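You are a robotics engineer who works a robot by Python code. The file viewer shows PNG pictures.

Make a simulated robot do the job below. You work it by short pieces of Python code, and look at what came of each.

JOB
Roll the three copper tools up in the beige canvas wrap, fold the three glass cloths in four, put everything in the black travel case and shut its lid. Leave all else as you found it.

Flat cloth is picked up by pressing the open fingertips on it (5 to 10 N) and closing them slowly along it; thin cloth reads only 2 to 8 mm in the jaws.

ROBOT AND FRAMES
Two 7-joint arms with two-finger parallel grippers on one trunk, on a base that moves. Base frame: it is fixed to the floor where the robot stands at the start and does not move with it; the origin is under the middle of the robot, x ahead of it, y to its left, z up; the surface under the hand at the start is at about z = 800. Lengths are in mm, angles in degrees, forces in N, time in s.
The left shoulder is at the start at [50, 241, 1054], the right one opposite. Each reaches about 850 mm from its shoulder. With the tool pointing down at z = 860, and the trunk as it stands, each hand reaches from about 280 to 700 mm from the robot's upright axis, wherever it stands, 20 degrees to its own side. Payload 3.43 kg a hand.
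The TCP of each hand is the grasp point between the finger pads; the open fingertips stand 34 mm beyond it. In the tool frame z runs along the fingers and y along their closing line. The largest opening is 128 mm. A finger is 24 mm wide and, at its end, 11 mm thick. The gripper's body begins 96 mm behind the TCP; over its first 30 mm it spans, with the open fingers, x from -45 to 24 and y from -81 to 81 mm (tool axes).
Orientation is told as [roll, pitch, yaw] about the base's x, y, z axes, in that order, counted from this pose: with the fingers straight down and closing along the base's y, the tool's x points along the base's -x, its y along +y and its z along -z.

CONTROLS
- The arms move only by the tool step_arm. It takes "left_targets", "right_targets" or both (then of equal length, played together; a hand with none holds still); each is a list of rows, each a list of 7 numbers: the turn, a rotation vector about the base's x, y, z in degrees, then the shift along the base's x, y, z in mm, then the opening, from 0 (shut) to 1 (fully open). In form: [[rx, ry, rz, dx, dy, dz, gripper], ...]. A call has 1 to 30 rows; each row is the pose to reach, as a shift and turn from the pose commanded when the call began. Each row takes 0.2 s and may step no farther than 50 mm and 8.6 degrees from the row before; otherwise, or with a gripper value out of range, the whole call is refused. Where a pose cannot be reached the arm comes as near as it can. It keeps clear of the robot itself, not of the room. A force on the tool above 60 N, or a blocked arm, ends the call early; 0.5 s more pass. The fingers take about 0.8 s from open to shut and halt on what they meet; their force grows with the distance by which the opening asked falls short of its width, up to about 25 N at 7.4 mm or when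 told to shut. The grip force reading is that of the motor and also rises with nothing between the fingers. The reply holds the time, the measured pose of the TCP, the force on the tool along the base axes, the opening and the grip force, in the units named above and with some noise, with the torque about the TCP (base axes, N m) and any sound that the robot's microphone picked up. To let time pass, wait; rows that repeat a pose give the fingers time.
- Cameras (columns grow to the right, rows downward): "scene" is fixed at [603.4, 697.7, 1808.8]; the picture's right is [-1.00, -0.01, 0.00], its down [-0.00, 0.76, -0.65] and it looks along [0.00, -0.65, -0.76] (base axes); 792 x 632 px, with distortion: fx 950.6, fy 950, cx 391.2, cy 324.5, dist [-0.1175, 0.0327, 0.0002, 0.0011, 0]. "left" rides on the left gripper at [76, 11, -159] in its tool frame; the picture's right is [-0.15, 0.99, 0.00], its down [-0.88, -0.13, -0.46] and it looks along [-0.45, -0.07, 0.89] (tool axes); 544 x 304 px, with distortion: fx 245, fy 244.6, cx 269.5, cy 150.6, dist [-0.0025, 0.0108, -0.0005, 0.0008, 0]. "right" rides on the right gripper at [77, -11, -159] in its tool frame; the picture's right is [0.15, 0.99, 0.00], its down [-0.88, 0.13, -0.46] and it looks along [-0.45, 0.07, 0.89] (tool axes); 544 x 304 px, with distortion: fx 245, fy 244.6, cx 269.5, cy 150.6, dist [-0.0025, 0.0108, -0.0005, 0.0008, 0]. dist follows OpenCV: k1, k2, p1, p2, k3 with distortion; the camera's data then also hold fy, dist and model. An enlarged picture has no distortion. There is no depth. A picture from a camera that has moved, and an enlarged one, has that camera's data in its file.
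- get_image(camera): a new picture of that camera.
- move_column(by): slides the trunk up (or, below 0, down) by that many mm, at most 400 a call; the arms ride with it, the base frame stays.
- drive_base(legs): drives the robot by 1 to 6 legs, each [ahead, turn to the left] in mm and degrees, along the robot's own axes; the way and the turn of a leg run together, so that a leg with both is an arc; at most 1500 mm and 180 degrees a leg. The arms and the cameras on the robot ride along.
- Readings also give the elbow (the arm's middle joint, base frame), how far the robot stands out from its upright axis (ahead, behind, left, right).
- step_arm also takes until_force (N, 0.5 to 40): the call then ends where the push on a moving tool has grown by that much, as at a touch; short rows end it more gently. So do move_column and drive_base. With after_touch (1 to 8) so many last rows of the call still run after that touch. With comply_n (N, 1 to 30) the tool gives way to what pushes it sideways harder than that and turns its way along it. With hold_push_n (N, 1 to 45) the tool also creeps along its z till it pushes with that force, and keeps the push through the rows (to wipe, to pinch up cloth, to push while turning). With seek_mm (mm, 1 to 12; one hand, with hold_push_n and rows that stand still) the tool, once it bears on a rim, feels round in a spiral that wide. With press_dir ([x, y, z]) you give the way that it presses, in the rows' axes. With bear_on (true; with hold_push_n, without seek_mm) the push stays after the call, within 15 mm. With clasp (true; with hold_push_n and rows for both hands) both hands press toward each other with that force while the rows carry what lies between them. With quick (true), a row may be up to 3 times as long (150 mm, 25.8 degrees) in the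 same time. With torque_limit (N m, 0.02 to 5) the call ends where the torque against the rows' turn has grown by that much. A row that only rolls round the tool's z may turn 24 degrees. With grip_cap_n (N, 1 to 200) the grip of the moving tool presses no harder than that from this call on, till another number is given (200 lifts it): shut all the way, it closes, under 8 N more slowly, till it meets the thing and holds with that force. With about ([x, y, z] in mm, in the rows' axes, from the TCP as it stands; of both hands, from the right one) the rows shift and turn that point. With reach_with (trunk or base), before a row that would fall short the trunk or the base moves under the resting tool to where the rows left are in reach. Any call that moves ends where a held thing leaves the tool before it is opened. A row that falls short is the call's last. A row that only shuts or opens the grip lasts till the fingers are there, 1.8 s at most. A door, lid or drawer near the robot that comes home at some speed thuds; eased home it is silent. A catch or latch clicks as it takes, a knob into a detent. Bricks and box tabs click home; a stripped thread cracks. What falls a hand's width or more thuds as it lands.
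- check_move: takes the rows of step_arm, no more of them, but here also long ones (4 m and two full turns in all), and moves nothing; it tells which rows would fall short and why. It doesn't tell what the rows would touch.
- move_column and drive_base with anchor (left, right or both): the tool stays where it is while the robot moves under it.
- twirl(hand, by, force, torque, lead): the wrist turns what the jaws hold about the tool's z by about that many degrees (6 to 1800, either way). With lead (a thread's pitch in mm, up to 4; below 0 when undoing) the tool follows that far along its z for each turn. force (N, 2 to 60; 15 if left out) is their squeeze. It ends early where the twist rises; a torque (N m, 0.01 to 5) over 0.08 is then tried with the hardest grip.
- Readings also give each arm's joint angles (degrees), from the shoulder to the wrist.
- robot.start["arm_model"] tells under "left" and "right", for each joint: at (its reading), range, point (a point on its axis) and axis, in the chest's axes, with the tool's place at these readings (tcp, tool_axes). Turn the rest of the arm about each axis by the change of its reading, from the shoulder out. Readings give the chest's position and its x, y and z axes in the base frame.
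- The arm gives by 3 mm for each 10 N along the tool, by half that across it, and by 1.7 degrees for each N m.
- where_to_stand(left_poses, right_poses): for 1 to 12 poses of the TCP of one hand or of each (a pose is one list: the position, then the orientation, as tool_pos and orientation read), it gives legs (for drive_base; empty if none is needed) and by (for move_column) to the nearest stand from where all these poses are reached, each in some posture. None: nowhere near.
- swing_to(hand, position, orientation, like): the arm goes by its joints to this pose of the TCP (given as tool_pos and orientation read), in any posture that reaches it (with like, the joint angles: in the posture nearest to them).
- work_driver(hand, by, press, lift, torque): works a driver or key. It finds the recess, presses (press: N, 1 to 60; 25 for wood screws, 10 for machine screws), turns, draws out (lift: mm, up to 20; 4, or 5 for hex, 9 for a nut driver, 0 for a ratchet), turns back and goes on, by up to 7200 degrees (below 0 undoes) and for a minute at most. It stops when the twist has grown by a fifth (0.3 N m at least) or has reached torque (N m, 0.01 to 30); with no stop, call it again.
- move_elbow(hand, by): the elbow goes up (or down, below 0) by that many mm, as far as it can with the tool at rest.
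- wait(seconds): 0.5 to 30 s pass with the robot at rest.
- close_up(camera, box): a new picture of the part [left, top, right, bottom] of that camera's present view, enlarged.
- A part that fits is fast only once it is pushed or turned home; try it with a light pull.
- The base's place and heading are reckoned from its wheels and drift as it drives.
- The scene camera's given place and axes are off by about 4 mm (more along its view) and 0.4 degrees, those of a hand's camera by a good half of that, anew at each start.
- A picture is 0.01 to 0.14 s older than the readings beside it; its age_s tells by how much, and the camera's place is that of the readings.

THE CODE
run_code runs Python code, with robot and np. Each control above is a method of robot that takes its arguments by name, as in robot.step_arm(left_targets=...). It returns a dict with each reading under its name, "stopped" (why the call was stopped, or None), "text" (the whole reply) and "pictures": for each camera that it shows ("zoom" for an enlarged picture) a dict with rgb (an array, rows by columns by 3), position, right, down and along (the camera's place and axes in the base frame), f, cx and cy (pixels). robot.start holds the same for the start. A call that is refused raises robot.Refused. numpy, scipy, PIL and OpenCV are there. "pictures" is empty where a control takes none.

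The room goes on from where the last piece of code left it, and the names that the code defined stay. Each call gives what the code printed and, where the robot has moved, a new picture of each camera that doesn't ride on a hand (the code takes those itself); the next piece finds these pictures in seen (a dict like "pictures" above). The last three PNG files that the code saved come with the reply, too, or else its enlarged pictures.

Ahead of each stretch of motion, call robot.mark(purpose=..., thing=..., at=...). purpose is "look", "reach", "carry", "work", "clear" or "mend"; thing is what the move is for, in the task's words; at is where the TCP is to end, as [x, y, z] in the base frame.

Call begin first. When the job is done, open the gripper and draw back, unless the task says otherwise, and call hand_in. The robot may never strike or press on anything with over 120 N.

Request:
begin()

```text
The code runs in /workdir/runs/start0.
clock: 0.0
left_tool_pos: [423.3, 122.9, 982.2]
left_orientation: [-0.1, -0.1, 0.1]
left_ft_force: [0.0, 0.0, 0.0]
left_torque: [0.0, 0.0, 0.0]
left_gripper_width: 128.0
left_grip_force: 0.1
left_joint angles: [117.0, 32.6, -94.1, 99.6, -65.8, 96.4, -112.3]
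left_elbow: [293.0, 391.0, 1176.0]
right_tool_pos: [327.2, -179.4, 971.2]
right_orientation: [0.1, -0.1, 0.1]
right_ft_force: [0.0, 0.0, 0.0]
right_torque: [0.0, 0.0, 0.0]
right_gripper_width: 128.0
right_grip_force: 0.1
right_joint angles: [117.7, 49.4, -88.5, 123.9, -62.4, 98.1, -103.3]
right_elbow: [242.0, -463.0, 1155.1]
trunk travel left (down, up): [-225.0, 176.0]
robot x, y, heading: [2.4, 1.7, 0.2]
stands out: [470.0, 280.0, 450.0, 520.0]
chest position: [-0.0, 0.0, 1053.8]
chest axes: [[1.0, 0.0, 0.0], [0.0, 1.0, 0.0], [0.0, 0.0, 1.0]]
at 0 s; pictures: scene
```

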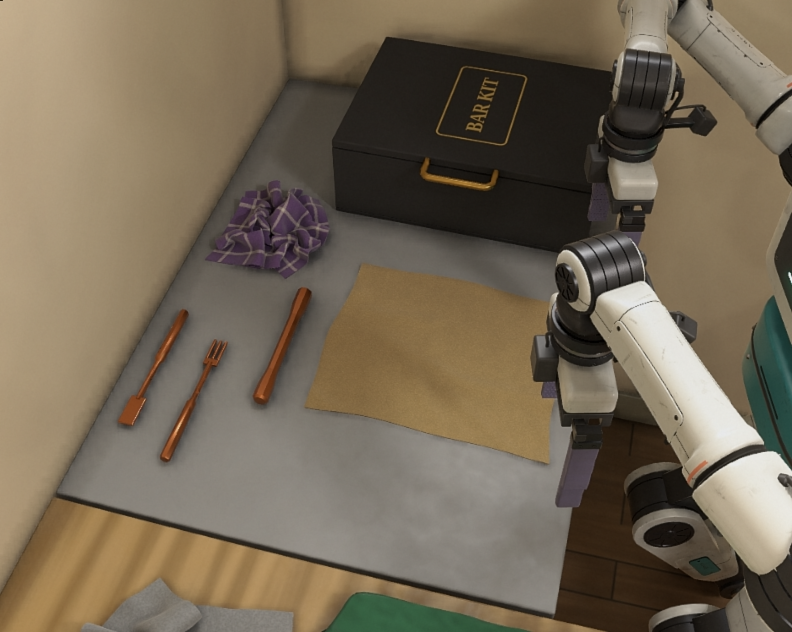

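```python
import numpy as np, cv2
from PIL import Image
print(robot.start.keys())
for k,v in robot.start.items():
    if k not in ('pictures',): print(k, v)
P={}
for c in ['scene','left','right']:
    r=robot.get_image(camera=c)
    p=r['pictures'][c]; P[c]=p
    print(c,{k:v for k,v in p.items() if k!='rgb'})
    Image.fromarray(p['rgb']).resize((p['rgb'].shape[1]*2,p['rgb'].shape[0]*2),Image.LANCZOS).save(f'{c}0.png')
```

```text
dict_keys(['stopped', 'text', 'clock', 'left_tool_pos', 'left_orientation', 'left_ft_force', 'left_torque', 'left_gripper_width', 'left_grip_force', 'left_joint angles', 'left_elbow', 'right_tool_pos', 'right_orientation', 'right_ft_force', 'right_torque', 'right_gripper_width', 'right_grip_force', 'right_joint angles', 'right_elbow', 'trunk travel left (down, up)', 'robot x, y, heading', 'stands out', 'chest position', 'chest axes', 'pictures', 'arm_model'])
stopped None
text clock: 0.0
left_tool_pos: [423.3, 122.9, 982.2]
left_orientation: [-0.1, -0.1, 0.1]
left_ft_force: [0.0, 0.0, 0.0]
left_torque: [0.0, 0.0, 0.0]
left_gripper_width: 128.0
left_grip_force: 0.1
left_joint angles: [117.0, 32.6, -94.1, 99.6, -65.8, 96.4, -112.3]
left_elbow: [293.0, 391.0, 1176.0]
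right_tool_pos: [327.2, -179.4, 971.2]
right_orientation: [0.1, -0.1, 0.1]
right_ft_force: [0.0, 0.0, 0.0]
right_torque: [0.0, 0.0, 0.0]
right_gripper_width: 128.0
right_grip_force: 0.1
right_joint angles: [117.7, 49.4, -88.5, 123.9, -62.4, 98.1, -103.3]
right_elbow: [242.0, -463.0, 1155.1]
trunk travel left (down, up): [-225.0, 176.0]
robot x, y, heading: [2.4, 1.7, 0.2]
stands out: [470.0, 280.0, 450.0, 520.0]
chest position: [-0.0, 0.0, 1053.8]
chest axes: [[1.0, 0.0, 0.0], [0.0, 1.0, 0.0], [0.0, 0.0, 1.0]]
clock 0.0
left_tool_pos [423.3, 122.9, 982.2]
left_orientation [-0.1, -0.1, 0.1]
left_ft_force [0.0, 0.0, 0.0]
left_torque [0.0, 0.0, 0.0]
left_gripper_width 128.0
left_grip_force 0.1
left_joint angles [117.0, 32.6, -94.1, 99.6, -65.8, 96.4, -112.3]
left_elbow [293.0, 391.0, 1176.0]
right_tool_pos [327.2, -179.4, 971.2]
right_orientation [0.1, -0.1, 0.1]
right_ft_force [0.0, 0.0, 0.0]
right_torque [0.0, 0.0, 0.0]
right_gripper_width 128.0
right_grip_force 0.1
right_joint angles [117.7, 49.4, -88.5, 123.9, -62.4, 98.1, -103.3]
right_elbow [242.0, -463.0, 1155.1]
trunk travel left (down, up) [-225.0, 176.0]
robot x, y, heading [2.4, 1.7, 0.2]
stands out [470.0, 280.0, 450.0, 520.0]
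chest position [-0.0, 0.0, 1053.8]
chest axes [[1.0, 0.0, 0.0], [0.0, 1.0, 0.0], [0.0, 0.0, 1.0]]
arm_model {'left': {'at': [117.03, 32.55, -94.14, 99.6, -65.8, 96.38, -112.26], 'range': [[-66.0, 170.0], [-23.0, 147.0], [-147.0, 147.0], [2.0, 144.0], [-164.0, 164.0], [-115.0, 115.0], [-172.0, 172.0]], 'point': [[50.0, 176.8, 0.0], [50.0, 241.2, 0.0], [119.8, 291.2, 35.6], [293.0, 391.1, 122.3], [345.8, 310.8, 141.3], [423.0, 123.3, 164.4], [423.1, 123.2, 109.4]], 'axis': [[0.0, -1.0, 0.0], [-0.4544, 0.0, 0.8908], [-0.7508, -0.5381, -0.383], [0.4186, 0.0608, -0.9061], [-0.3784, 0.9187, -0.1132], [0.9246, 0.3809, 0.0004], [-0.0011, 0.0018, 1.0]], 'slides': [False, False, False, False, False, False, False], 'tcp': [423.3, 122.9, -71.6], 'tool_axes': [[-1.0, -0.0024, -0.0011], [-0.0024, 1.0, -0.0018], [0.0011, -0.0018, -1.0]]}, 'right': {'at': [117.72, 49.38, -88.54, 123.9, -62.35, 98.1, -103.3], 'range': [[-66.0, 170.0], [-23.0, 147.0], [-147.0, 147.0], [2.0, 144.0], [-164.0, 164.0], [-115.0, 115.0], [-172.0, 172.0]], 'point': [[50.0, -176.7, 0.0], [50.0, -241.1, 0.0], [103.6, -311.7, 28.2], [241.9, -463.4, 101.4], [280.5, -376.3, 124.3], [326.7, -179.7, 153.5], [326.8, -179.6, 98.5]], 'axis': [[0.0, -1.0, 0.0], [0.4652, 0.0, -0.8852], [0.5764, -0.759, 0.3029], [-0.4822, -0.0166, 0.8759], [0.2262, 0.9635, 0.1428], [-0.9735, 0.2288, -0.0018], [0.0022, 0.0014, -1.0]], 'slides': [False, False, False, False, False, False, False], 'tcp': [327.2, -179.4, -82.5], 'tool_axes': [[-1.0, -0.0013, -0.0022], [-0.0013, 1.0, 0.0014], [0.0022, 0.0014, -1.0]]}}
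scene {'position': array([ 603.4,  697.7, 1808.8]), 'right': array([-1.   , -0.005,  0.   ]), 'down': array([-0.0038,  0.7572, -0.6532]), 'along': array([ 0.0033, -0.6532, -0.7572]), 'f': 950.6, 'cx': 391.2, 'cy': 324.5, 'fy': 950.0, 'dist': array([-0.1175,  0.0327,  0.0002,  0.0011,  0.    ]), 'model': 'radial', 'age_s': 0.122}
left {'position': array([ 346.4,  134.6, 1141.1]), 'right': array([ 0.1447,  0.9895, -0.003 ]), 'down': array([ 0.8809, -0.1274,  0.4557]), 'along': array([ 0.4506, -0.0685, -0.8901]), 'f': 245.0, 'cx': 269.5, 'cy': 150.6, 'fy': 244.6, 'dist': array([-0.0025,  0.0108, -0.0005,  0.0008,  0.    ]), 'model': 'radial', 'age_s': 0.027}
right {'position': array([ 250.3, -191.6, 1131.2]), 'right': array([-1.471e-01,  9.891e-01,  2.000e-04]), 'down': array([0.8802, 0.1309, 0.4564]), 'along': array([ 0.4514,  0.0673, -0.8897]), 'f': 245.0, 'cx': 269.5, 'cy': 150.6, 'fy': 244.6, 'dist': array([-0.0025,  0.0108, -0.0005,  0.0008,  0.    ]), 'model': 'radial', 'age_s': 0.048}
at 0 s; pictures: scene0.png, left0.png, right0.png
```

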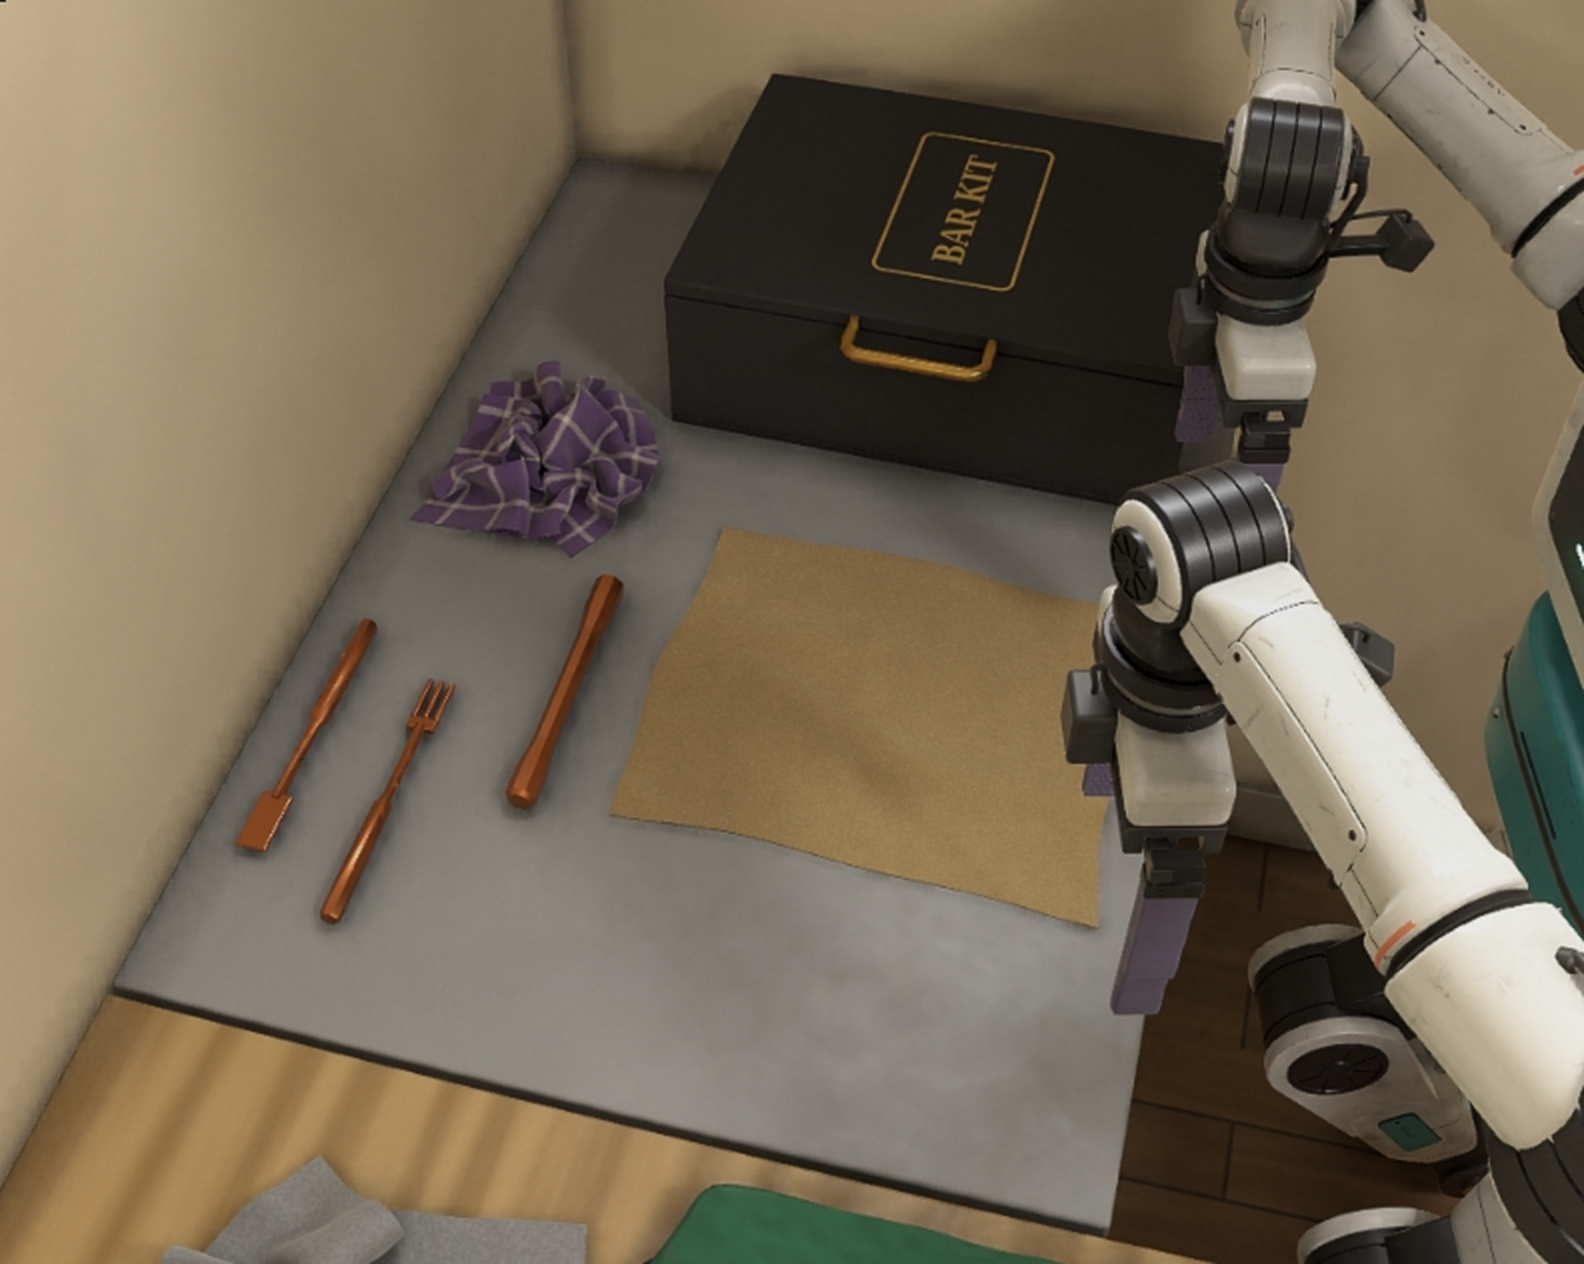

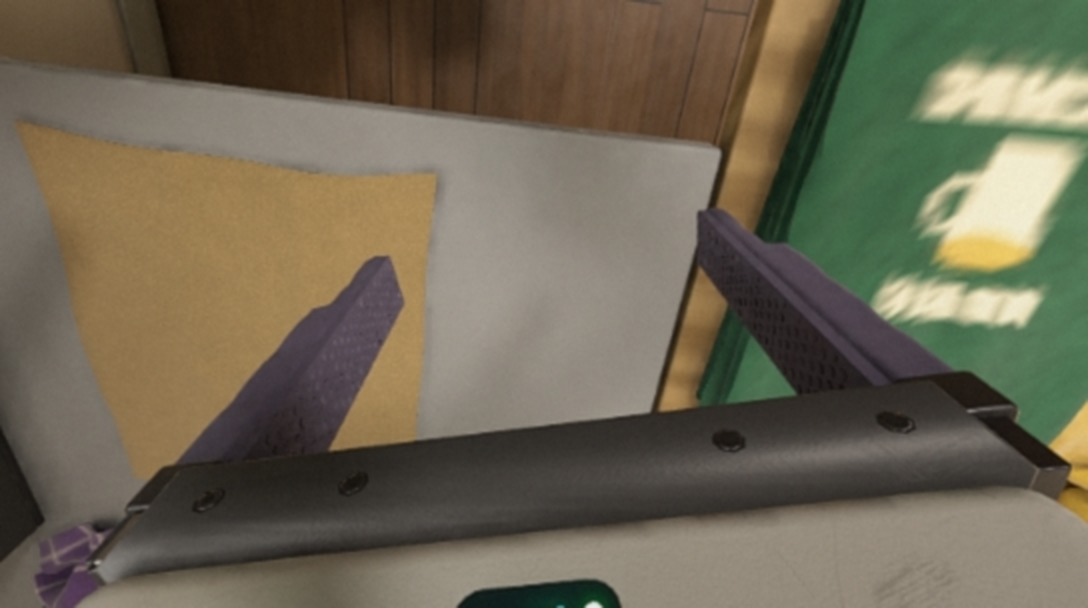

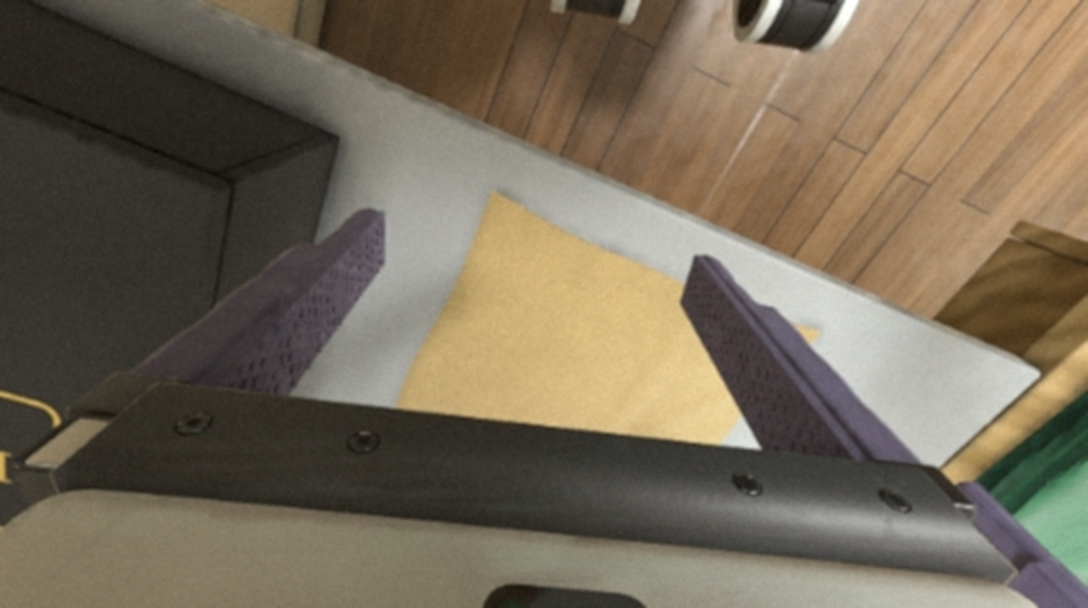

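```python
def ray(p,u,v):
    fx=p['f']; fy=p.get('fy',fx); 
    d=p.get('dist',None)
    K=np.array([[fx,0,p['cx']],[0,fy,p['cy']],[0,0,1.]])
    if d is not None and np.any(np.array(d)!=0):
        xy=cv2.undistortPointsIter(np.array([[[u,v]]],float),K,np.array(d,float),None,None,(cv2.TERM_CRITERIA_COUNT|cv2.TERM_CRITERIA_EPS,50,1e-9))[0,0]
    else: xy=np.array([(u-p['cx'])/fx,(v-p['cy'])/fy])
    r=xy[0]*np.array(p['right'])+xy[1]*np.array(p['down'])+np.array(p['along'])
    return np.array(p['position'],float), r/np.linalg.norm(r)
def onz(p,u,v,z=800):
    o,r=ray(p,u,v); return o+r*(z-o[2])/r[2]
def proj(p,X):
    X=np.atleast_2d(np.array(X,float))-np.array(p['position'])
    c=np.stack([X@np.array(p['right']),X@np.array(p['down']),X@np.array(p['along'])],1)
    x=c[:,0]/c[:,2]; y=c[:,1]/c[:,2]
    d=p.get('dist',None)
    if d is not None:
        k1,k2,p1,p2,k3=d; r2=x*x+y*y; s=1+k1*r2+k2*r2*r2+k3*r2**3
        x,y=x*s+2*p1*x*y+p2*(r2+2*x*x), y*s+p1*(r2+2*y*y)+2*p2*x*y
    return np.stack([x*p['f']+p['cx'],y*p.get('fy',p['f'])+p['cy']],1)
def tri(obs):
    A=np.zeros((3,3));b=np.zeros(3);rs=[]
    for p,u,v in obs:
        o,r=ray(p,u,v);M=np.eye(3)-np.outer(r,r);A+=M;b+=M@o;rs.append((o,M))
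    X=np.linalg.solve(A,b)
    return X,[round(float(np.linalg.norm(M@(X-o))),1) for o,M in rs]
def ortho(p,x0,x1,y0,y1,z=800,s=2.0,name=None,grid=50):
    # top view: up=+x, left=+y
    H=int((x1-x0)*s);W=int((y1-y0)*s)
    xs=x1-(np.arange(H)+.5)/s; ys=y1-(np.arange(W)+.5)/s
    XX,YY=np.meshgrid(xs,ys,indexing='ij')
    pts=np.stack([XX.ravel(),YY.ravel(),np.full(H*W,z)],1)
    uv=proj(p,pts).reshape(H,W,2).astype(np.float32)
    dep=((pts-np.array(p['position']))@np.array(p['along'])).reshape(H,W)
    uv[dep<1]=-10
    im=cv2.remap(np.ascontiguousarray(p['rgb']),uv[...,0],uv[...,1],cv2.INTER_CUBIC)
    raw=im.copy()
    if grid:
        ov=im.copy()
        for x in range(int(np.ceil(x0/grid))*grid,int(x1)+1,grid):
            r=int((x1-x)*s); cv2.line(ov,(0,r),(W,r),(0,255,255),1)
        for y in range(int(np.ceil(y0/grid))*grid,int(y1)+1,grid):
            c=int((y1-y)*s); cv2.line(ov,(c,0),(c,H),(0,255,255),1)
        im=cv2.addWeighted(im,0.75,ov,0.25,0)
        for x in range(int(np.ceil(x0/grid))*grid,int(x1)+1,grid):
            r=int((x1-x)*s); cv2.putText(im,str(x),(2,r-2),cv2.FONT_HERSHEY_SIMPLEX,0.45,(255,255,0),1)
        for y in range(int(np.ceil(y0/grid))*grid,int(y1)+1,grid):
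            c=int((y1-y)*s); cv2.putText(im,str(y),(c+2,12),cv2.FONT_HERSHEY_SIMPLEX,0.45,(255,255,0),1)
    if name: Image.fromarray(im).save(name)
    return raw
np.set_printoptions(precision=1,suppress=True)
S=P['scene']
for n,(u,v) in dict(wrapFR=(361,264),wrapFL=(305.5,407),wrapNL=(549,463),tabFR=(289,78),tabFL=(57,494),tabNL=(555,616),caseB=(336,209)).items():
    print(n,onz(S,u,v))
print(tri([(S,549,463),(P['left'],218,87),(P['right'],410,165)]))
print(tri([(S,555,616),(P['left'],360,74),(P['right'],520,186)]))
print(tri([(P['left'],9,61),(P['right'],248,95.5)]))
ortho(S,200,1150,-800,650,800,1.0,'o.png')
z=robot.close_up(camera='scene',box=[190,165,350,293])['pictures']['zoom']; Image.fromarray(z['rgb']).save('z1.png'); print(z['rgb'].shape,{k:v for k,v in z.items() if k!='rgb'})
z=robot.close_up(camera='scene',box=[60,460,560,632])['pictures']['zoom']; Image.fromarray(z['rgb']).save('z2.png')
```

```text
wrapFR [ 653.2 -291.   800. ]
wrapFL [719.  -29.6 800. ]
wrapNL [409.3  55.4 800. ]
tabFR [ 797.8 -767.2  800. ]
tabFL [1019.3  106.1  800. ]
tabNL [422.2 258.2 800. ]
caseB [ 695.7 -411.7  800. ]
(array([410.3,  53.9, 800.6]), [1.9, 1.6, 0.5])
(array([423.4, 251.7, 792.7]), [4.0, 3.6, 3.0])
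(array([ 339.3, -208.1,  801.7]), [0.7, 0.7])
(632, 792, 3) {'position': array([ 603.4,  697.7, 1808.8]), 'right': array([-1., -0.,  0.]), 'down': array([-0. ,  0.8, -0.7]), 'along': array([ 0. , -0.7, -0.8]), 'f': 4640.6, 'cx': 992.4, 'cy': 786.4, 'age_s': 0.122}
at 0 s; pictures: o.png, z1.png, z2.png
```

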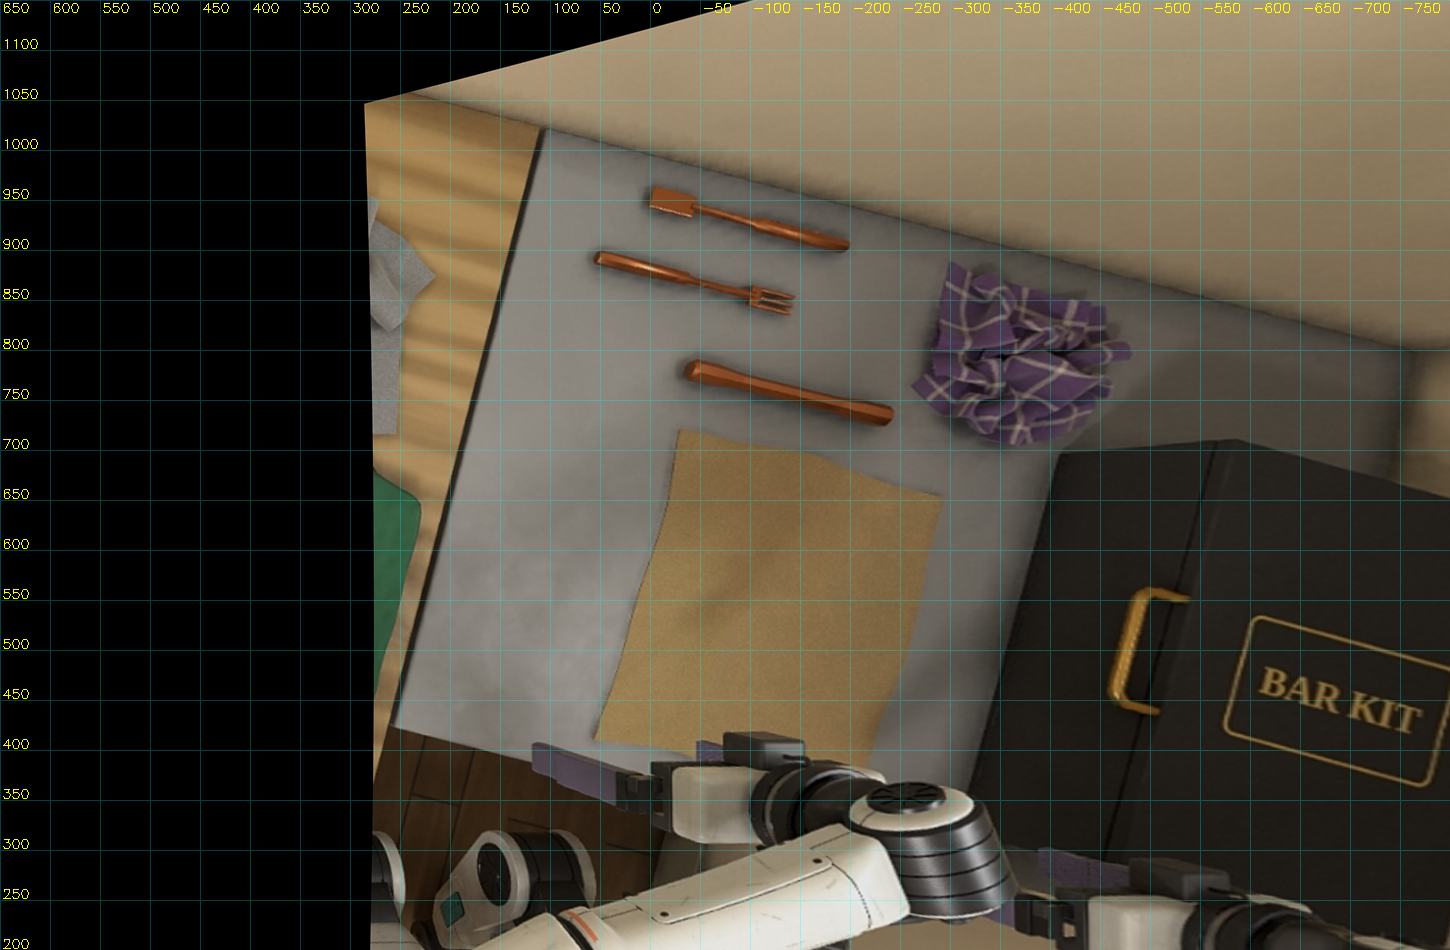

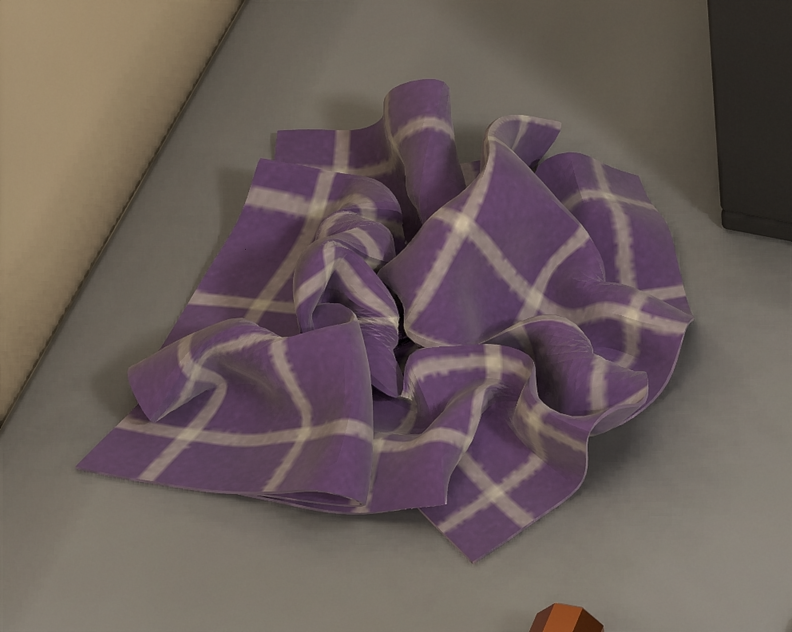

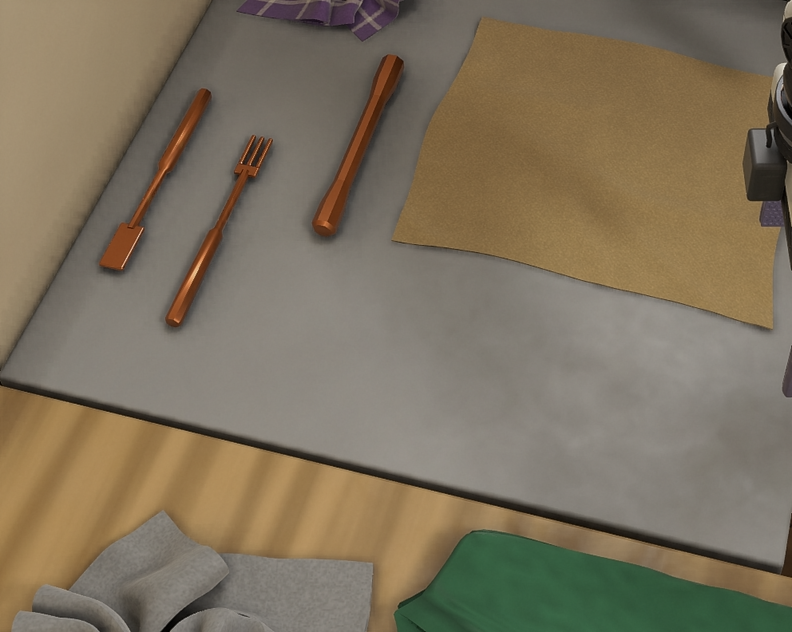

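```python
L=P['left'];R=P['right']
ortho(L,250,900,-100,800,800,1.4,'o.png')
z=robot.close_up(camera='left',box=[324,0,544,304])['pictures']['zoom']; Image.fromarray(z['rgb']).save('z1.png'); print(z['rgb'].shape)
z=robot.close_up(camera='right',box=[404,90,544,304])['pictures']['zoom']; Image.fromarray(z['rgb']).save('z2.png'); print(z['rgb'].shape)
```

```text
(307, 544, 3)
(307, 544, 3)
at 0 s; pictures: o.png, z1.png, z2.png
```

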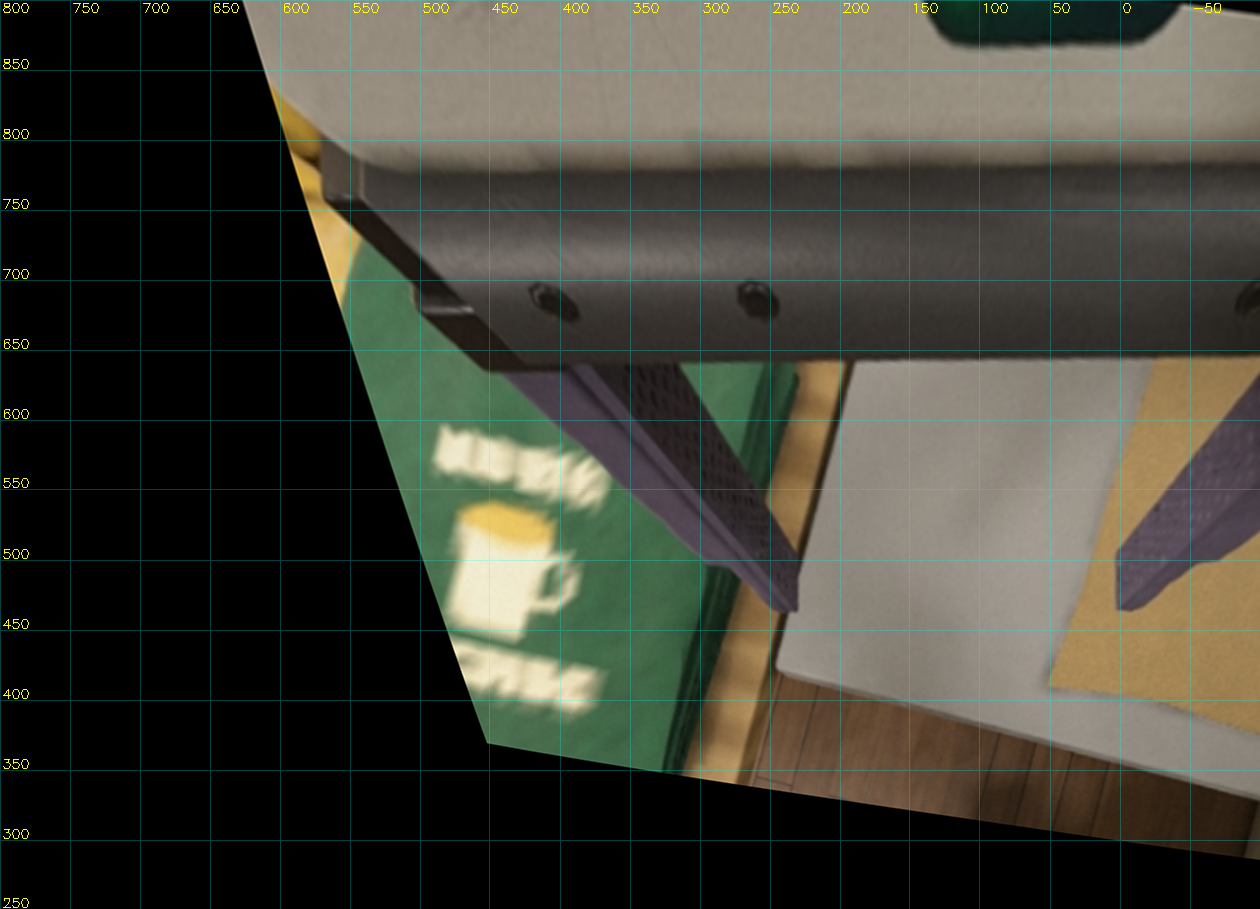

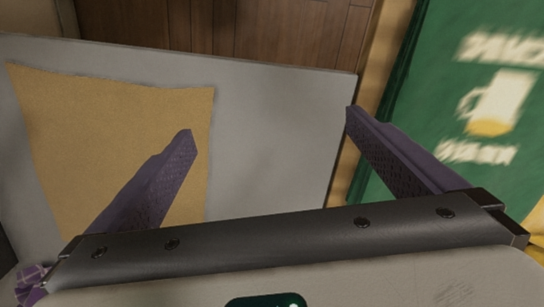

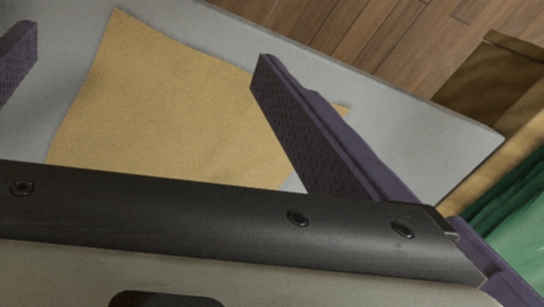

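```python
z=robot.close_up(camera='scene',box=[203,175,335,281])['pictures']['zoom']; Image.fromarray(z['rgb']).resize((1584,1264),Image.LANCZOS).save('z1.png')
z=robot.close_up(camera='scene',box=[320,20,640,276])['pictures']['zoom']; im=(255*(z['rgb']/255.)**0.55).astype(np.uint8); Image.fromarray(im).resize((1584,1264),Image.LANCZOS).save('z2.png')
z=robot.close_up(camera='scene',box=[100,270,340,470])['pictures']['zoom']; Image.fromarray(z['rgb']).resize((1584,1264),Image.LANCZOS).save('z3.png'); Ztools=z
```

```text
at 0 s; pictures: z1.png, z2.png, z3.png
```

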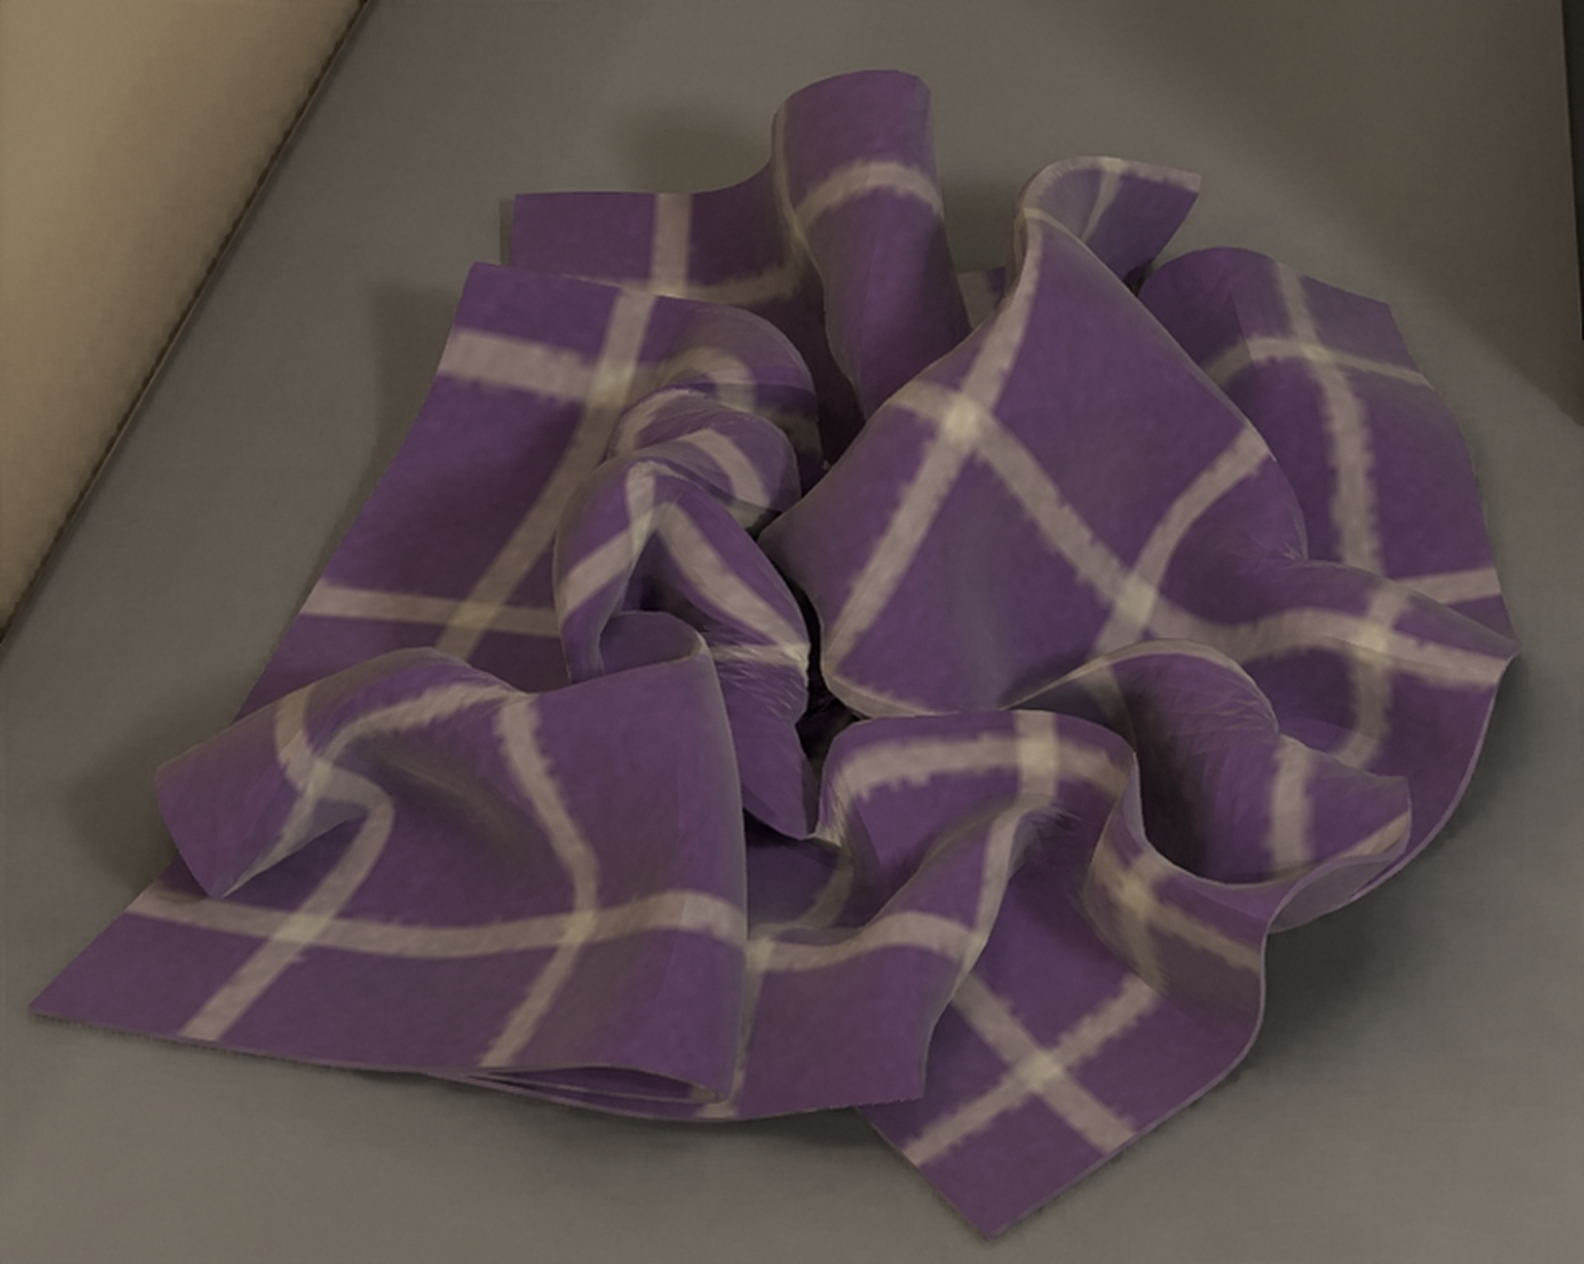

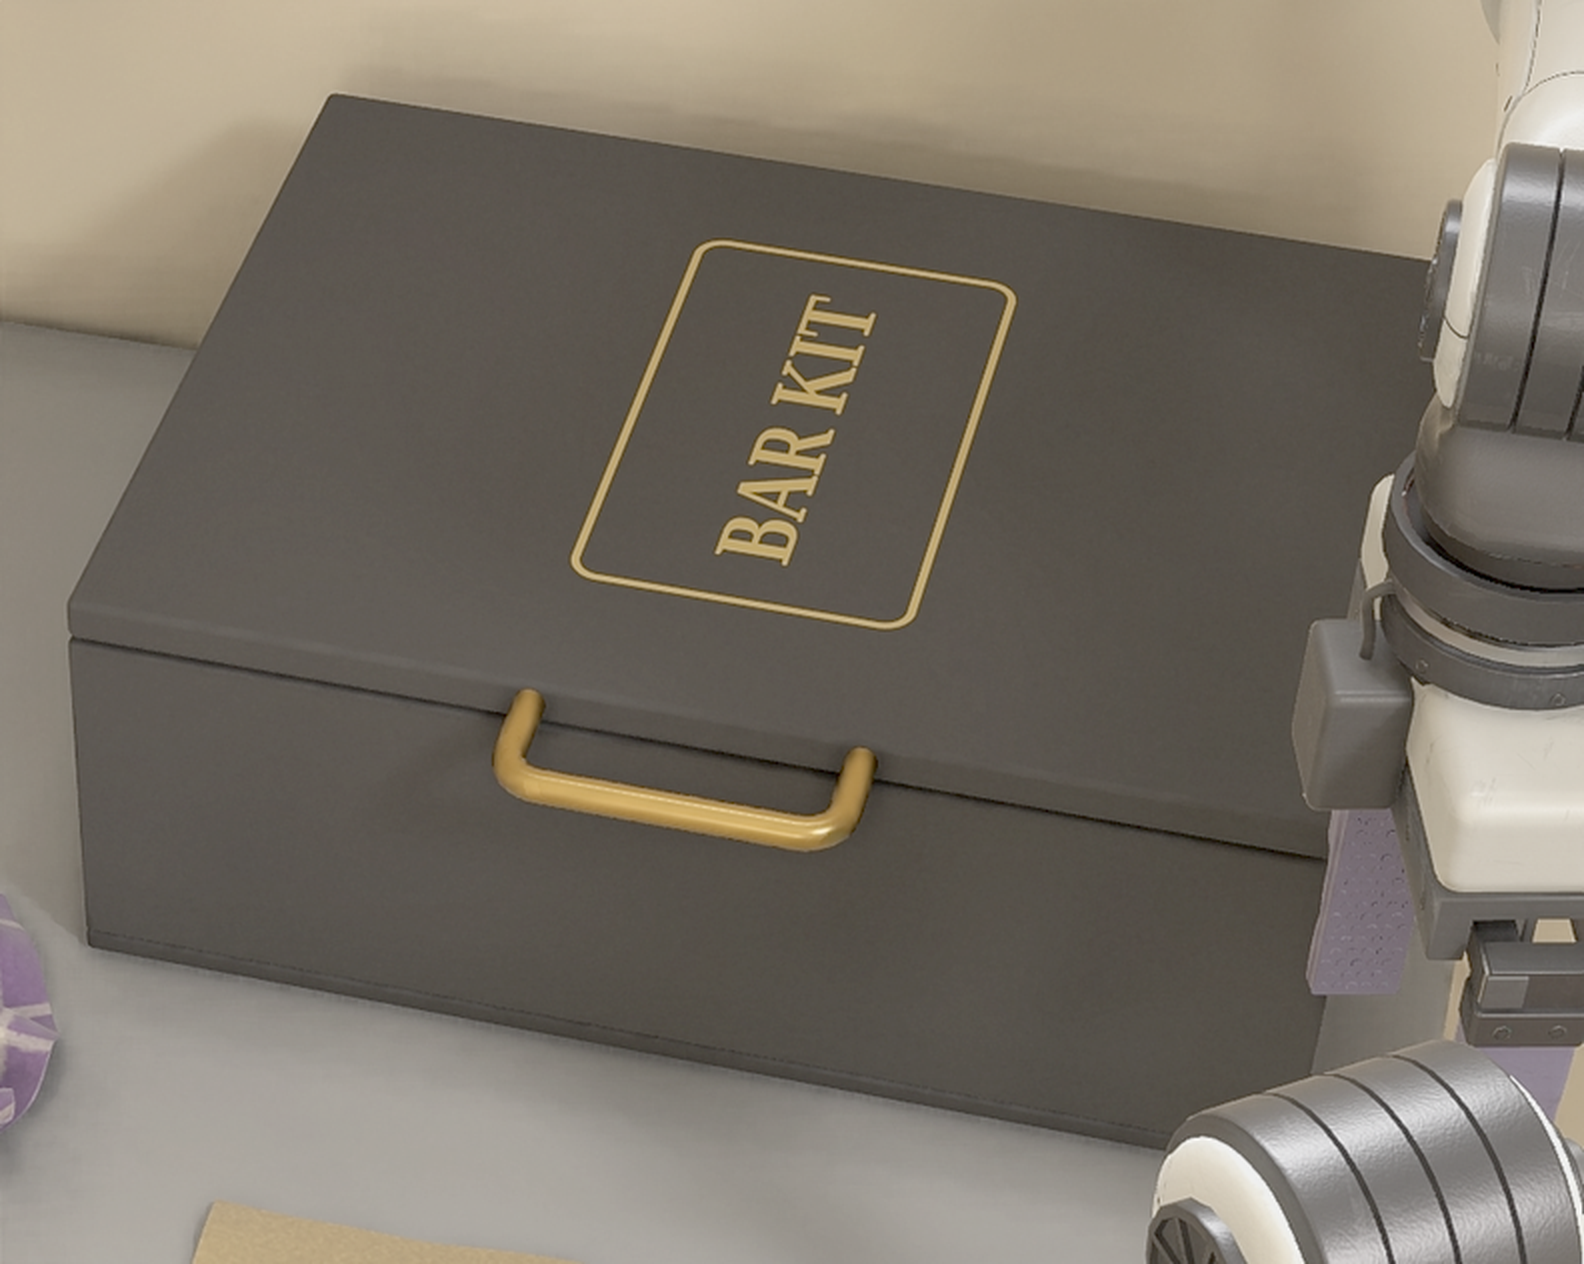

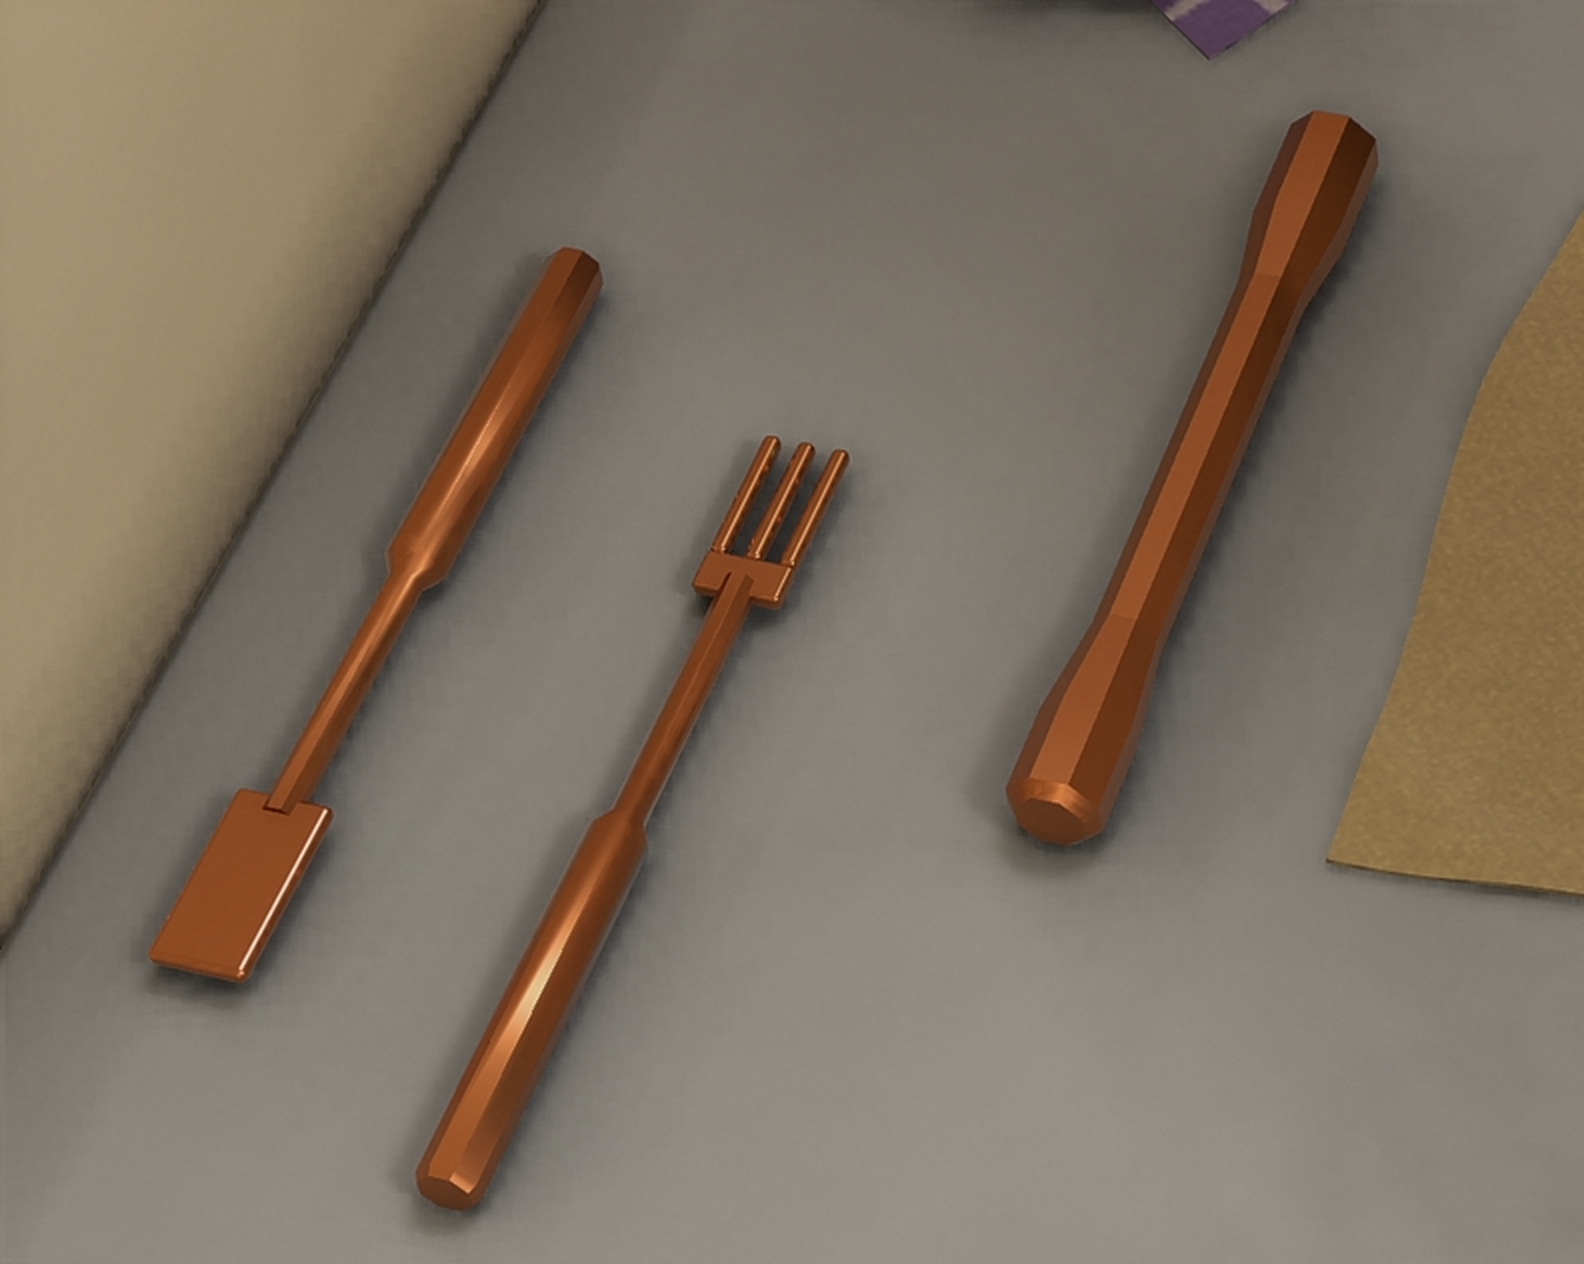

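```python
from scipy.spatial.transform import Rotation as Rot, Slerp
R0=np.diag([-1.,1,-1])
def Rrpy(o): return Rot.from_euler('xyz',o,degrees=True).as_matrix()@R0
def rpy(Rm): return Rot.from_matrix(Rm@R0).as_euler('xyz',degrees=True)
def rv(v): return Rot.from_rotvec(np.radians(np.array(v,float))).as_matrix()
TH=-14.25
TR=rv([0,0,TH])
def T(u,v,z): return TR@np.array([u,v,z],float)      # table frame -> base
def Ti(X): return (TR.T@np.array(X,float).T).T
def TO(roll=0,pitch=0,yaw=0): return TR@Rrpy([roll,pitch,yaw])
last=dict(robot.start)
cmd={h:dict(p=np.array(last[h+'_tool_pos'],float),R=Rrpy(last[h+'_orientation']),g=1.0) for h in ('left','right')}
def meas(h,r=None):
    r=r or last
    return np.array(r[h+'_tool_pos'],float),Rrpy(r[h+'_orientation'])
def sync(h=None):
    for k in ([h] if h else ['left','right']):
        cmd[k]['p'],cmd[k]['R']=meas(k)
def show(r=None,hs=('left','right')):
    r=r or last
    print('t',r.get('clock'),'stopped:',r.get('stopped'))
    for h in hs:
        p,Rm=meas(h,r)
        print(' ',h,'T',Ti(p),'rpyT',rpy(TR.T@Rm),'F',Ti(r[h+'_ft_force']),'w',r[h+'_gripper_width'],'gf',r[h+'_grip_force'],'q',r[h+'_joint angles'],'elbT',Ti(r[h+'_elbow']))
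    for ln in r['text'].split('\n'):
        k=ln.split(':')[0]
        if not (k.startswith('left_') or k.startswith('right_') or k in('clock','chest axes','stands out','chest position','trunk travel left (down, up)','robot x, y, heading')): print('   >',ln)
def upd(r):
    last.update({k:v for k,v in r.items()})
    return r
def ang(Ra,Rb): return np.degrees(np.linalg.norm(Rot.from_matrix(Rb@Ra.T).as_rotvec()))
def lerp_pose(a,b,t):
    d=Rot.from_matrix(b[1]@a[1].T).as_rotvec()
    return (a[0]+(b[0]-a[0])*t, Rot.from_rotvec(d*t).as_matrix()@a[1], a[2]+(b[2]-a[2])*t)
def cur(h): return (cmd[h]['p'].copy(),cmd[h]['R'].copy(),cmd[h]['g'])
def fill(h,wps):
    out=[];c=cur(h)
    for w in wps:
        w=list(w)+[None]*(3-len(w))
        c=(np.array(w[0],float) if w[0] is not None else c[0], w[1] if w[1] is not None else c[1], w[2] if w[2] is not None else c[2]); out.append(c)
    return out
def plan(L=None,R=None,v=40,w=7.5,smooth=True):
    """waypoint lists (p,R,g), equal length if both. v: mm per row (scalar or per segment). returns dense poses"""
    W={h:[cur(h)]+fill(h,x) for h,x in (('left',L),('right',R)) if x is not None}
    n=len(next(iter(W.values())))-1
    vs=v if isinstance(v,(list,tuple)) else [v]*n
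    D={h:[] for h in W}
    for i in range(n):
        k=1
        for h in W:
            a,b=W[h][i],W[h][i+1]
            k=max(k,int(np.ceil(np.linalg.norm(b[0]-a[0])/vs[i]-1e-6)),int(np.ceil(ang(a[1],b[1])/w-1e-6)))
        for h in W:
            D[h]+= [lerp_pose(W[h][i],W[h][i+1],(j+1)/k) for j in range(k)]
    return D
def rows(h,poses):
    c=cur(h)
    return [[*np.degrees(Rot.from_matrix(q[1]@c[1].T).as_rotvec()).tolist(),*(q[0]-c[0]).tolist(),float(np.clip(q[2],0,1))] for q in poses]
def play(D,quiet=False,**kw):
    n=len(next(iter(D.values()))); i=0
    nch=int(np.ceil(n/30)); m=int(np.ceil(n/nch))
    while i<n:
        a={h+'_targets':rows(h,D[h][i:i+m]) for h in D}
        r=upd(robot.step_arm(**a,**kw))
        for h in D:
            q=D[h][min(i+m,n)-1]; cmd[h].update(p=q[0].copy(),R=q[1].copy(),g=q[2])
        if r['stopped']:
            for h in D: sync(h)
            break
        for h in D:
            e=np.linalg.norm(meas(h)[0]-cmd[h]['p'])
            if e>4: print('   !',h,'off by',round(e,1),Ti(meas(h)[0]-cmd[h]['p']))
        i+=m
    if not quiet: show(r,tuple(D))
    return r
def go(L=None,R=None,v=40,w=7.5,quiet=False,**kw): return play(plan(L,R,v,w),quiet,**kw)
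def chk(L=None,R=None):
    a={h+'_targets':rows(h,fill(h,x)) for h,x in (('left',L),('right',R)) if x is not None}
    r=robot.check_move(**a); print(r['text']); return r
def pic(c,name=None,k=2):
    p=robot.get_image(camera=c)['pictures'][c]
    if name: Image.fromarray(p['rgb']).resize((int(p['rgb'].shape[1]*k),int(p['rgb'].shape[0]*k)),Image.LANCZOS).save(name)
    return p
def zoom(c,box,name=None,k=1,gamma=1):
    p=robot.close_up(camera=c,box=[int(b) for b in box])['pictures']['zoom']
    if name: Image.fromarray((255*(p['rgb']/255.)**gamma).astype(np.uint8)).resize((int(p['rgb'].shape[1]*k),int(p['rgb'].shape[0]*k)),Image.LANCZOS).save(name)
    return p
def toT(p):
    q=dict(p)
    for k in ('position','right','down','along'): q[k]=Ti(p[k])
    return q
def orthoT(p,u0,u1,v0,v1,z=800,s=2.0,name=None,grid=50): return ortho(toT(p),u0,u1,v0,v1,z,s,name,grid)
def mark(purpose,thing,at): robot.mark(purpose=purpose,thing=thing,at=[float(x) for x in at])
r=chk(L=[(T(400,520,1080),TO(0,-12,10))]); print(r.keys())
# case geometry
ST=toT(S);RT=toT(R);LT=toT(L)
print('case bottom far',onz(ST,336,209),'near',onz(RT,168,68))
print(tri([(ST,334,143)] + [(dict(position=np.array([*onz(ST,336,209)[:2],0]),right=[1,0,0],down=[0,1,0],along=[0,0,1],f=1,cx=0,cy=0),0,0)]))
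orthoT(S,250,1000,-600,450,800,1.4,'o.png')
```

```text
every row is in reach
dict_keys(['stopped', 'text', 'every row is in reach', 'pictures'])
case bottom far [ 775.6 -227.8  800. ] near [ 386.2 -226.3  800. ]
(array([ 774.4, -228.2,  930.6]), [1.3, 1.3])
at 0 s; pictures: scene, o.png
```

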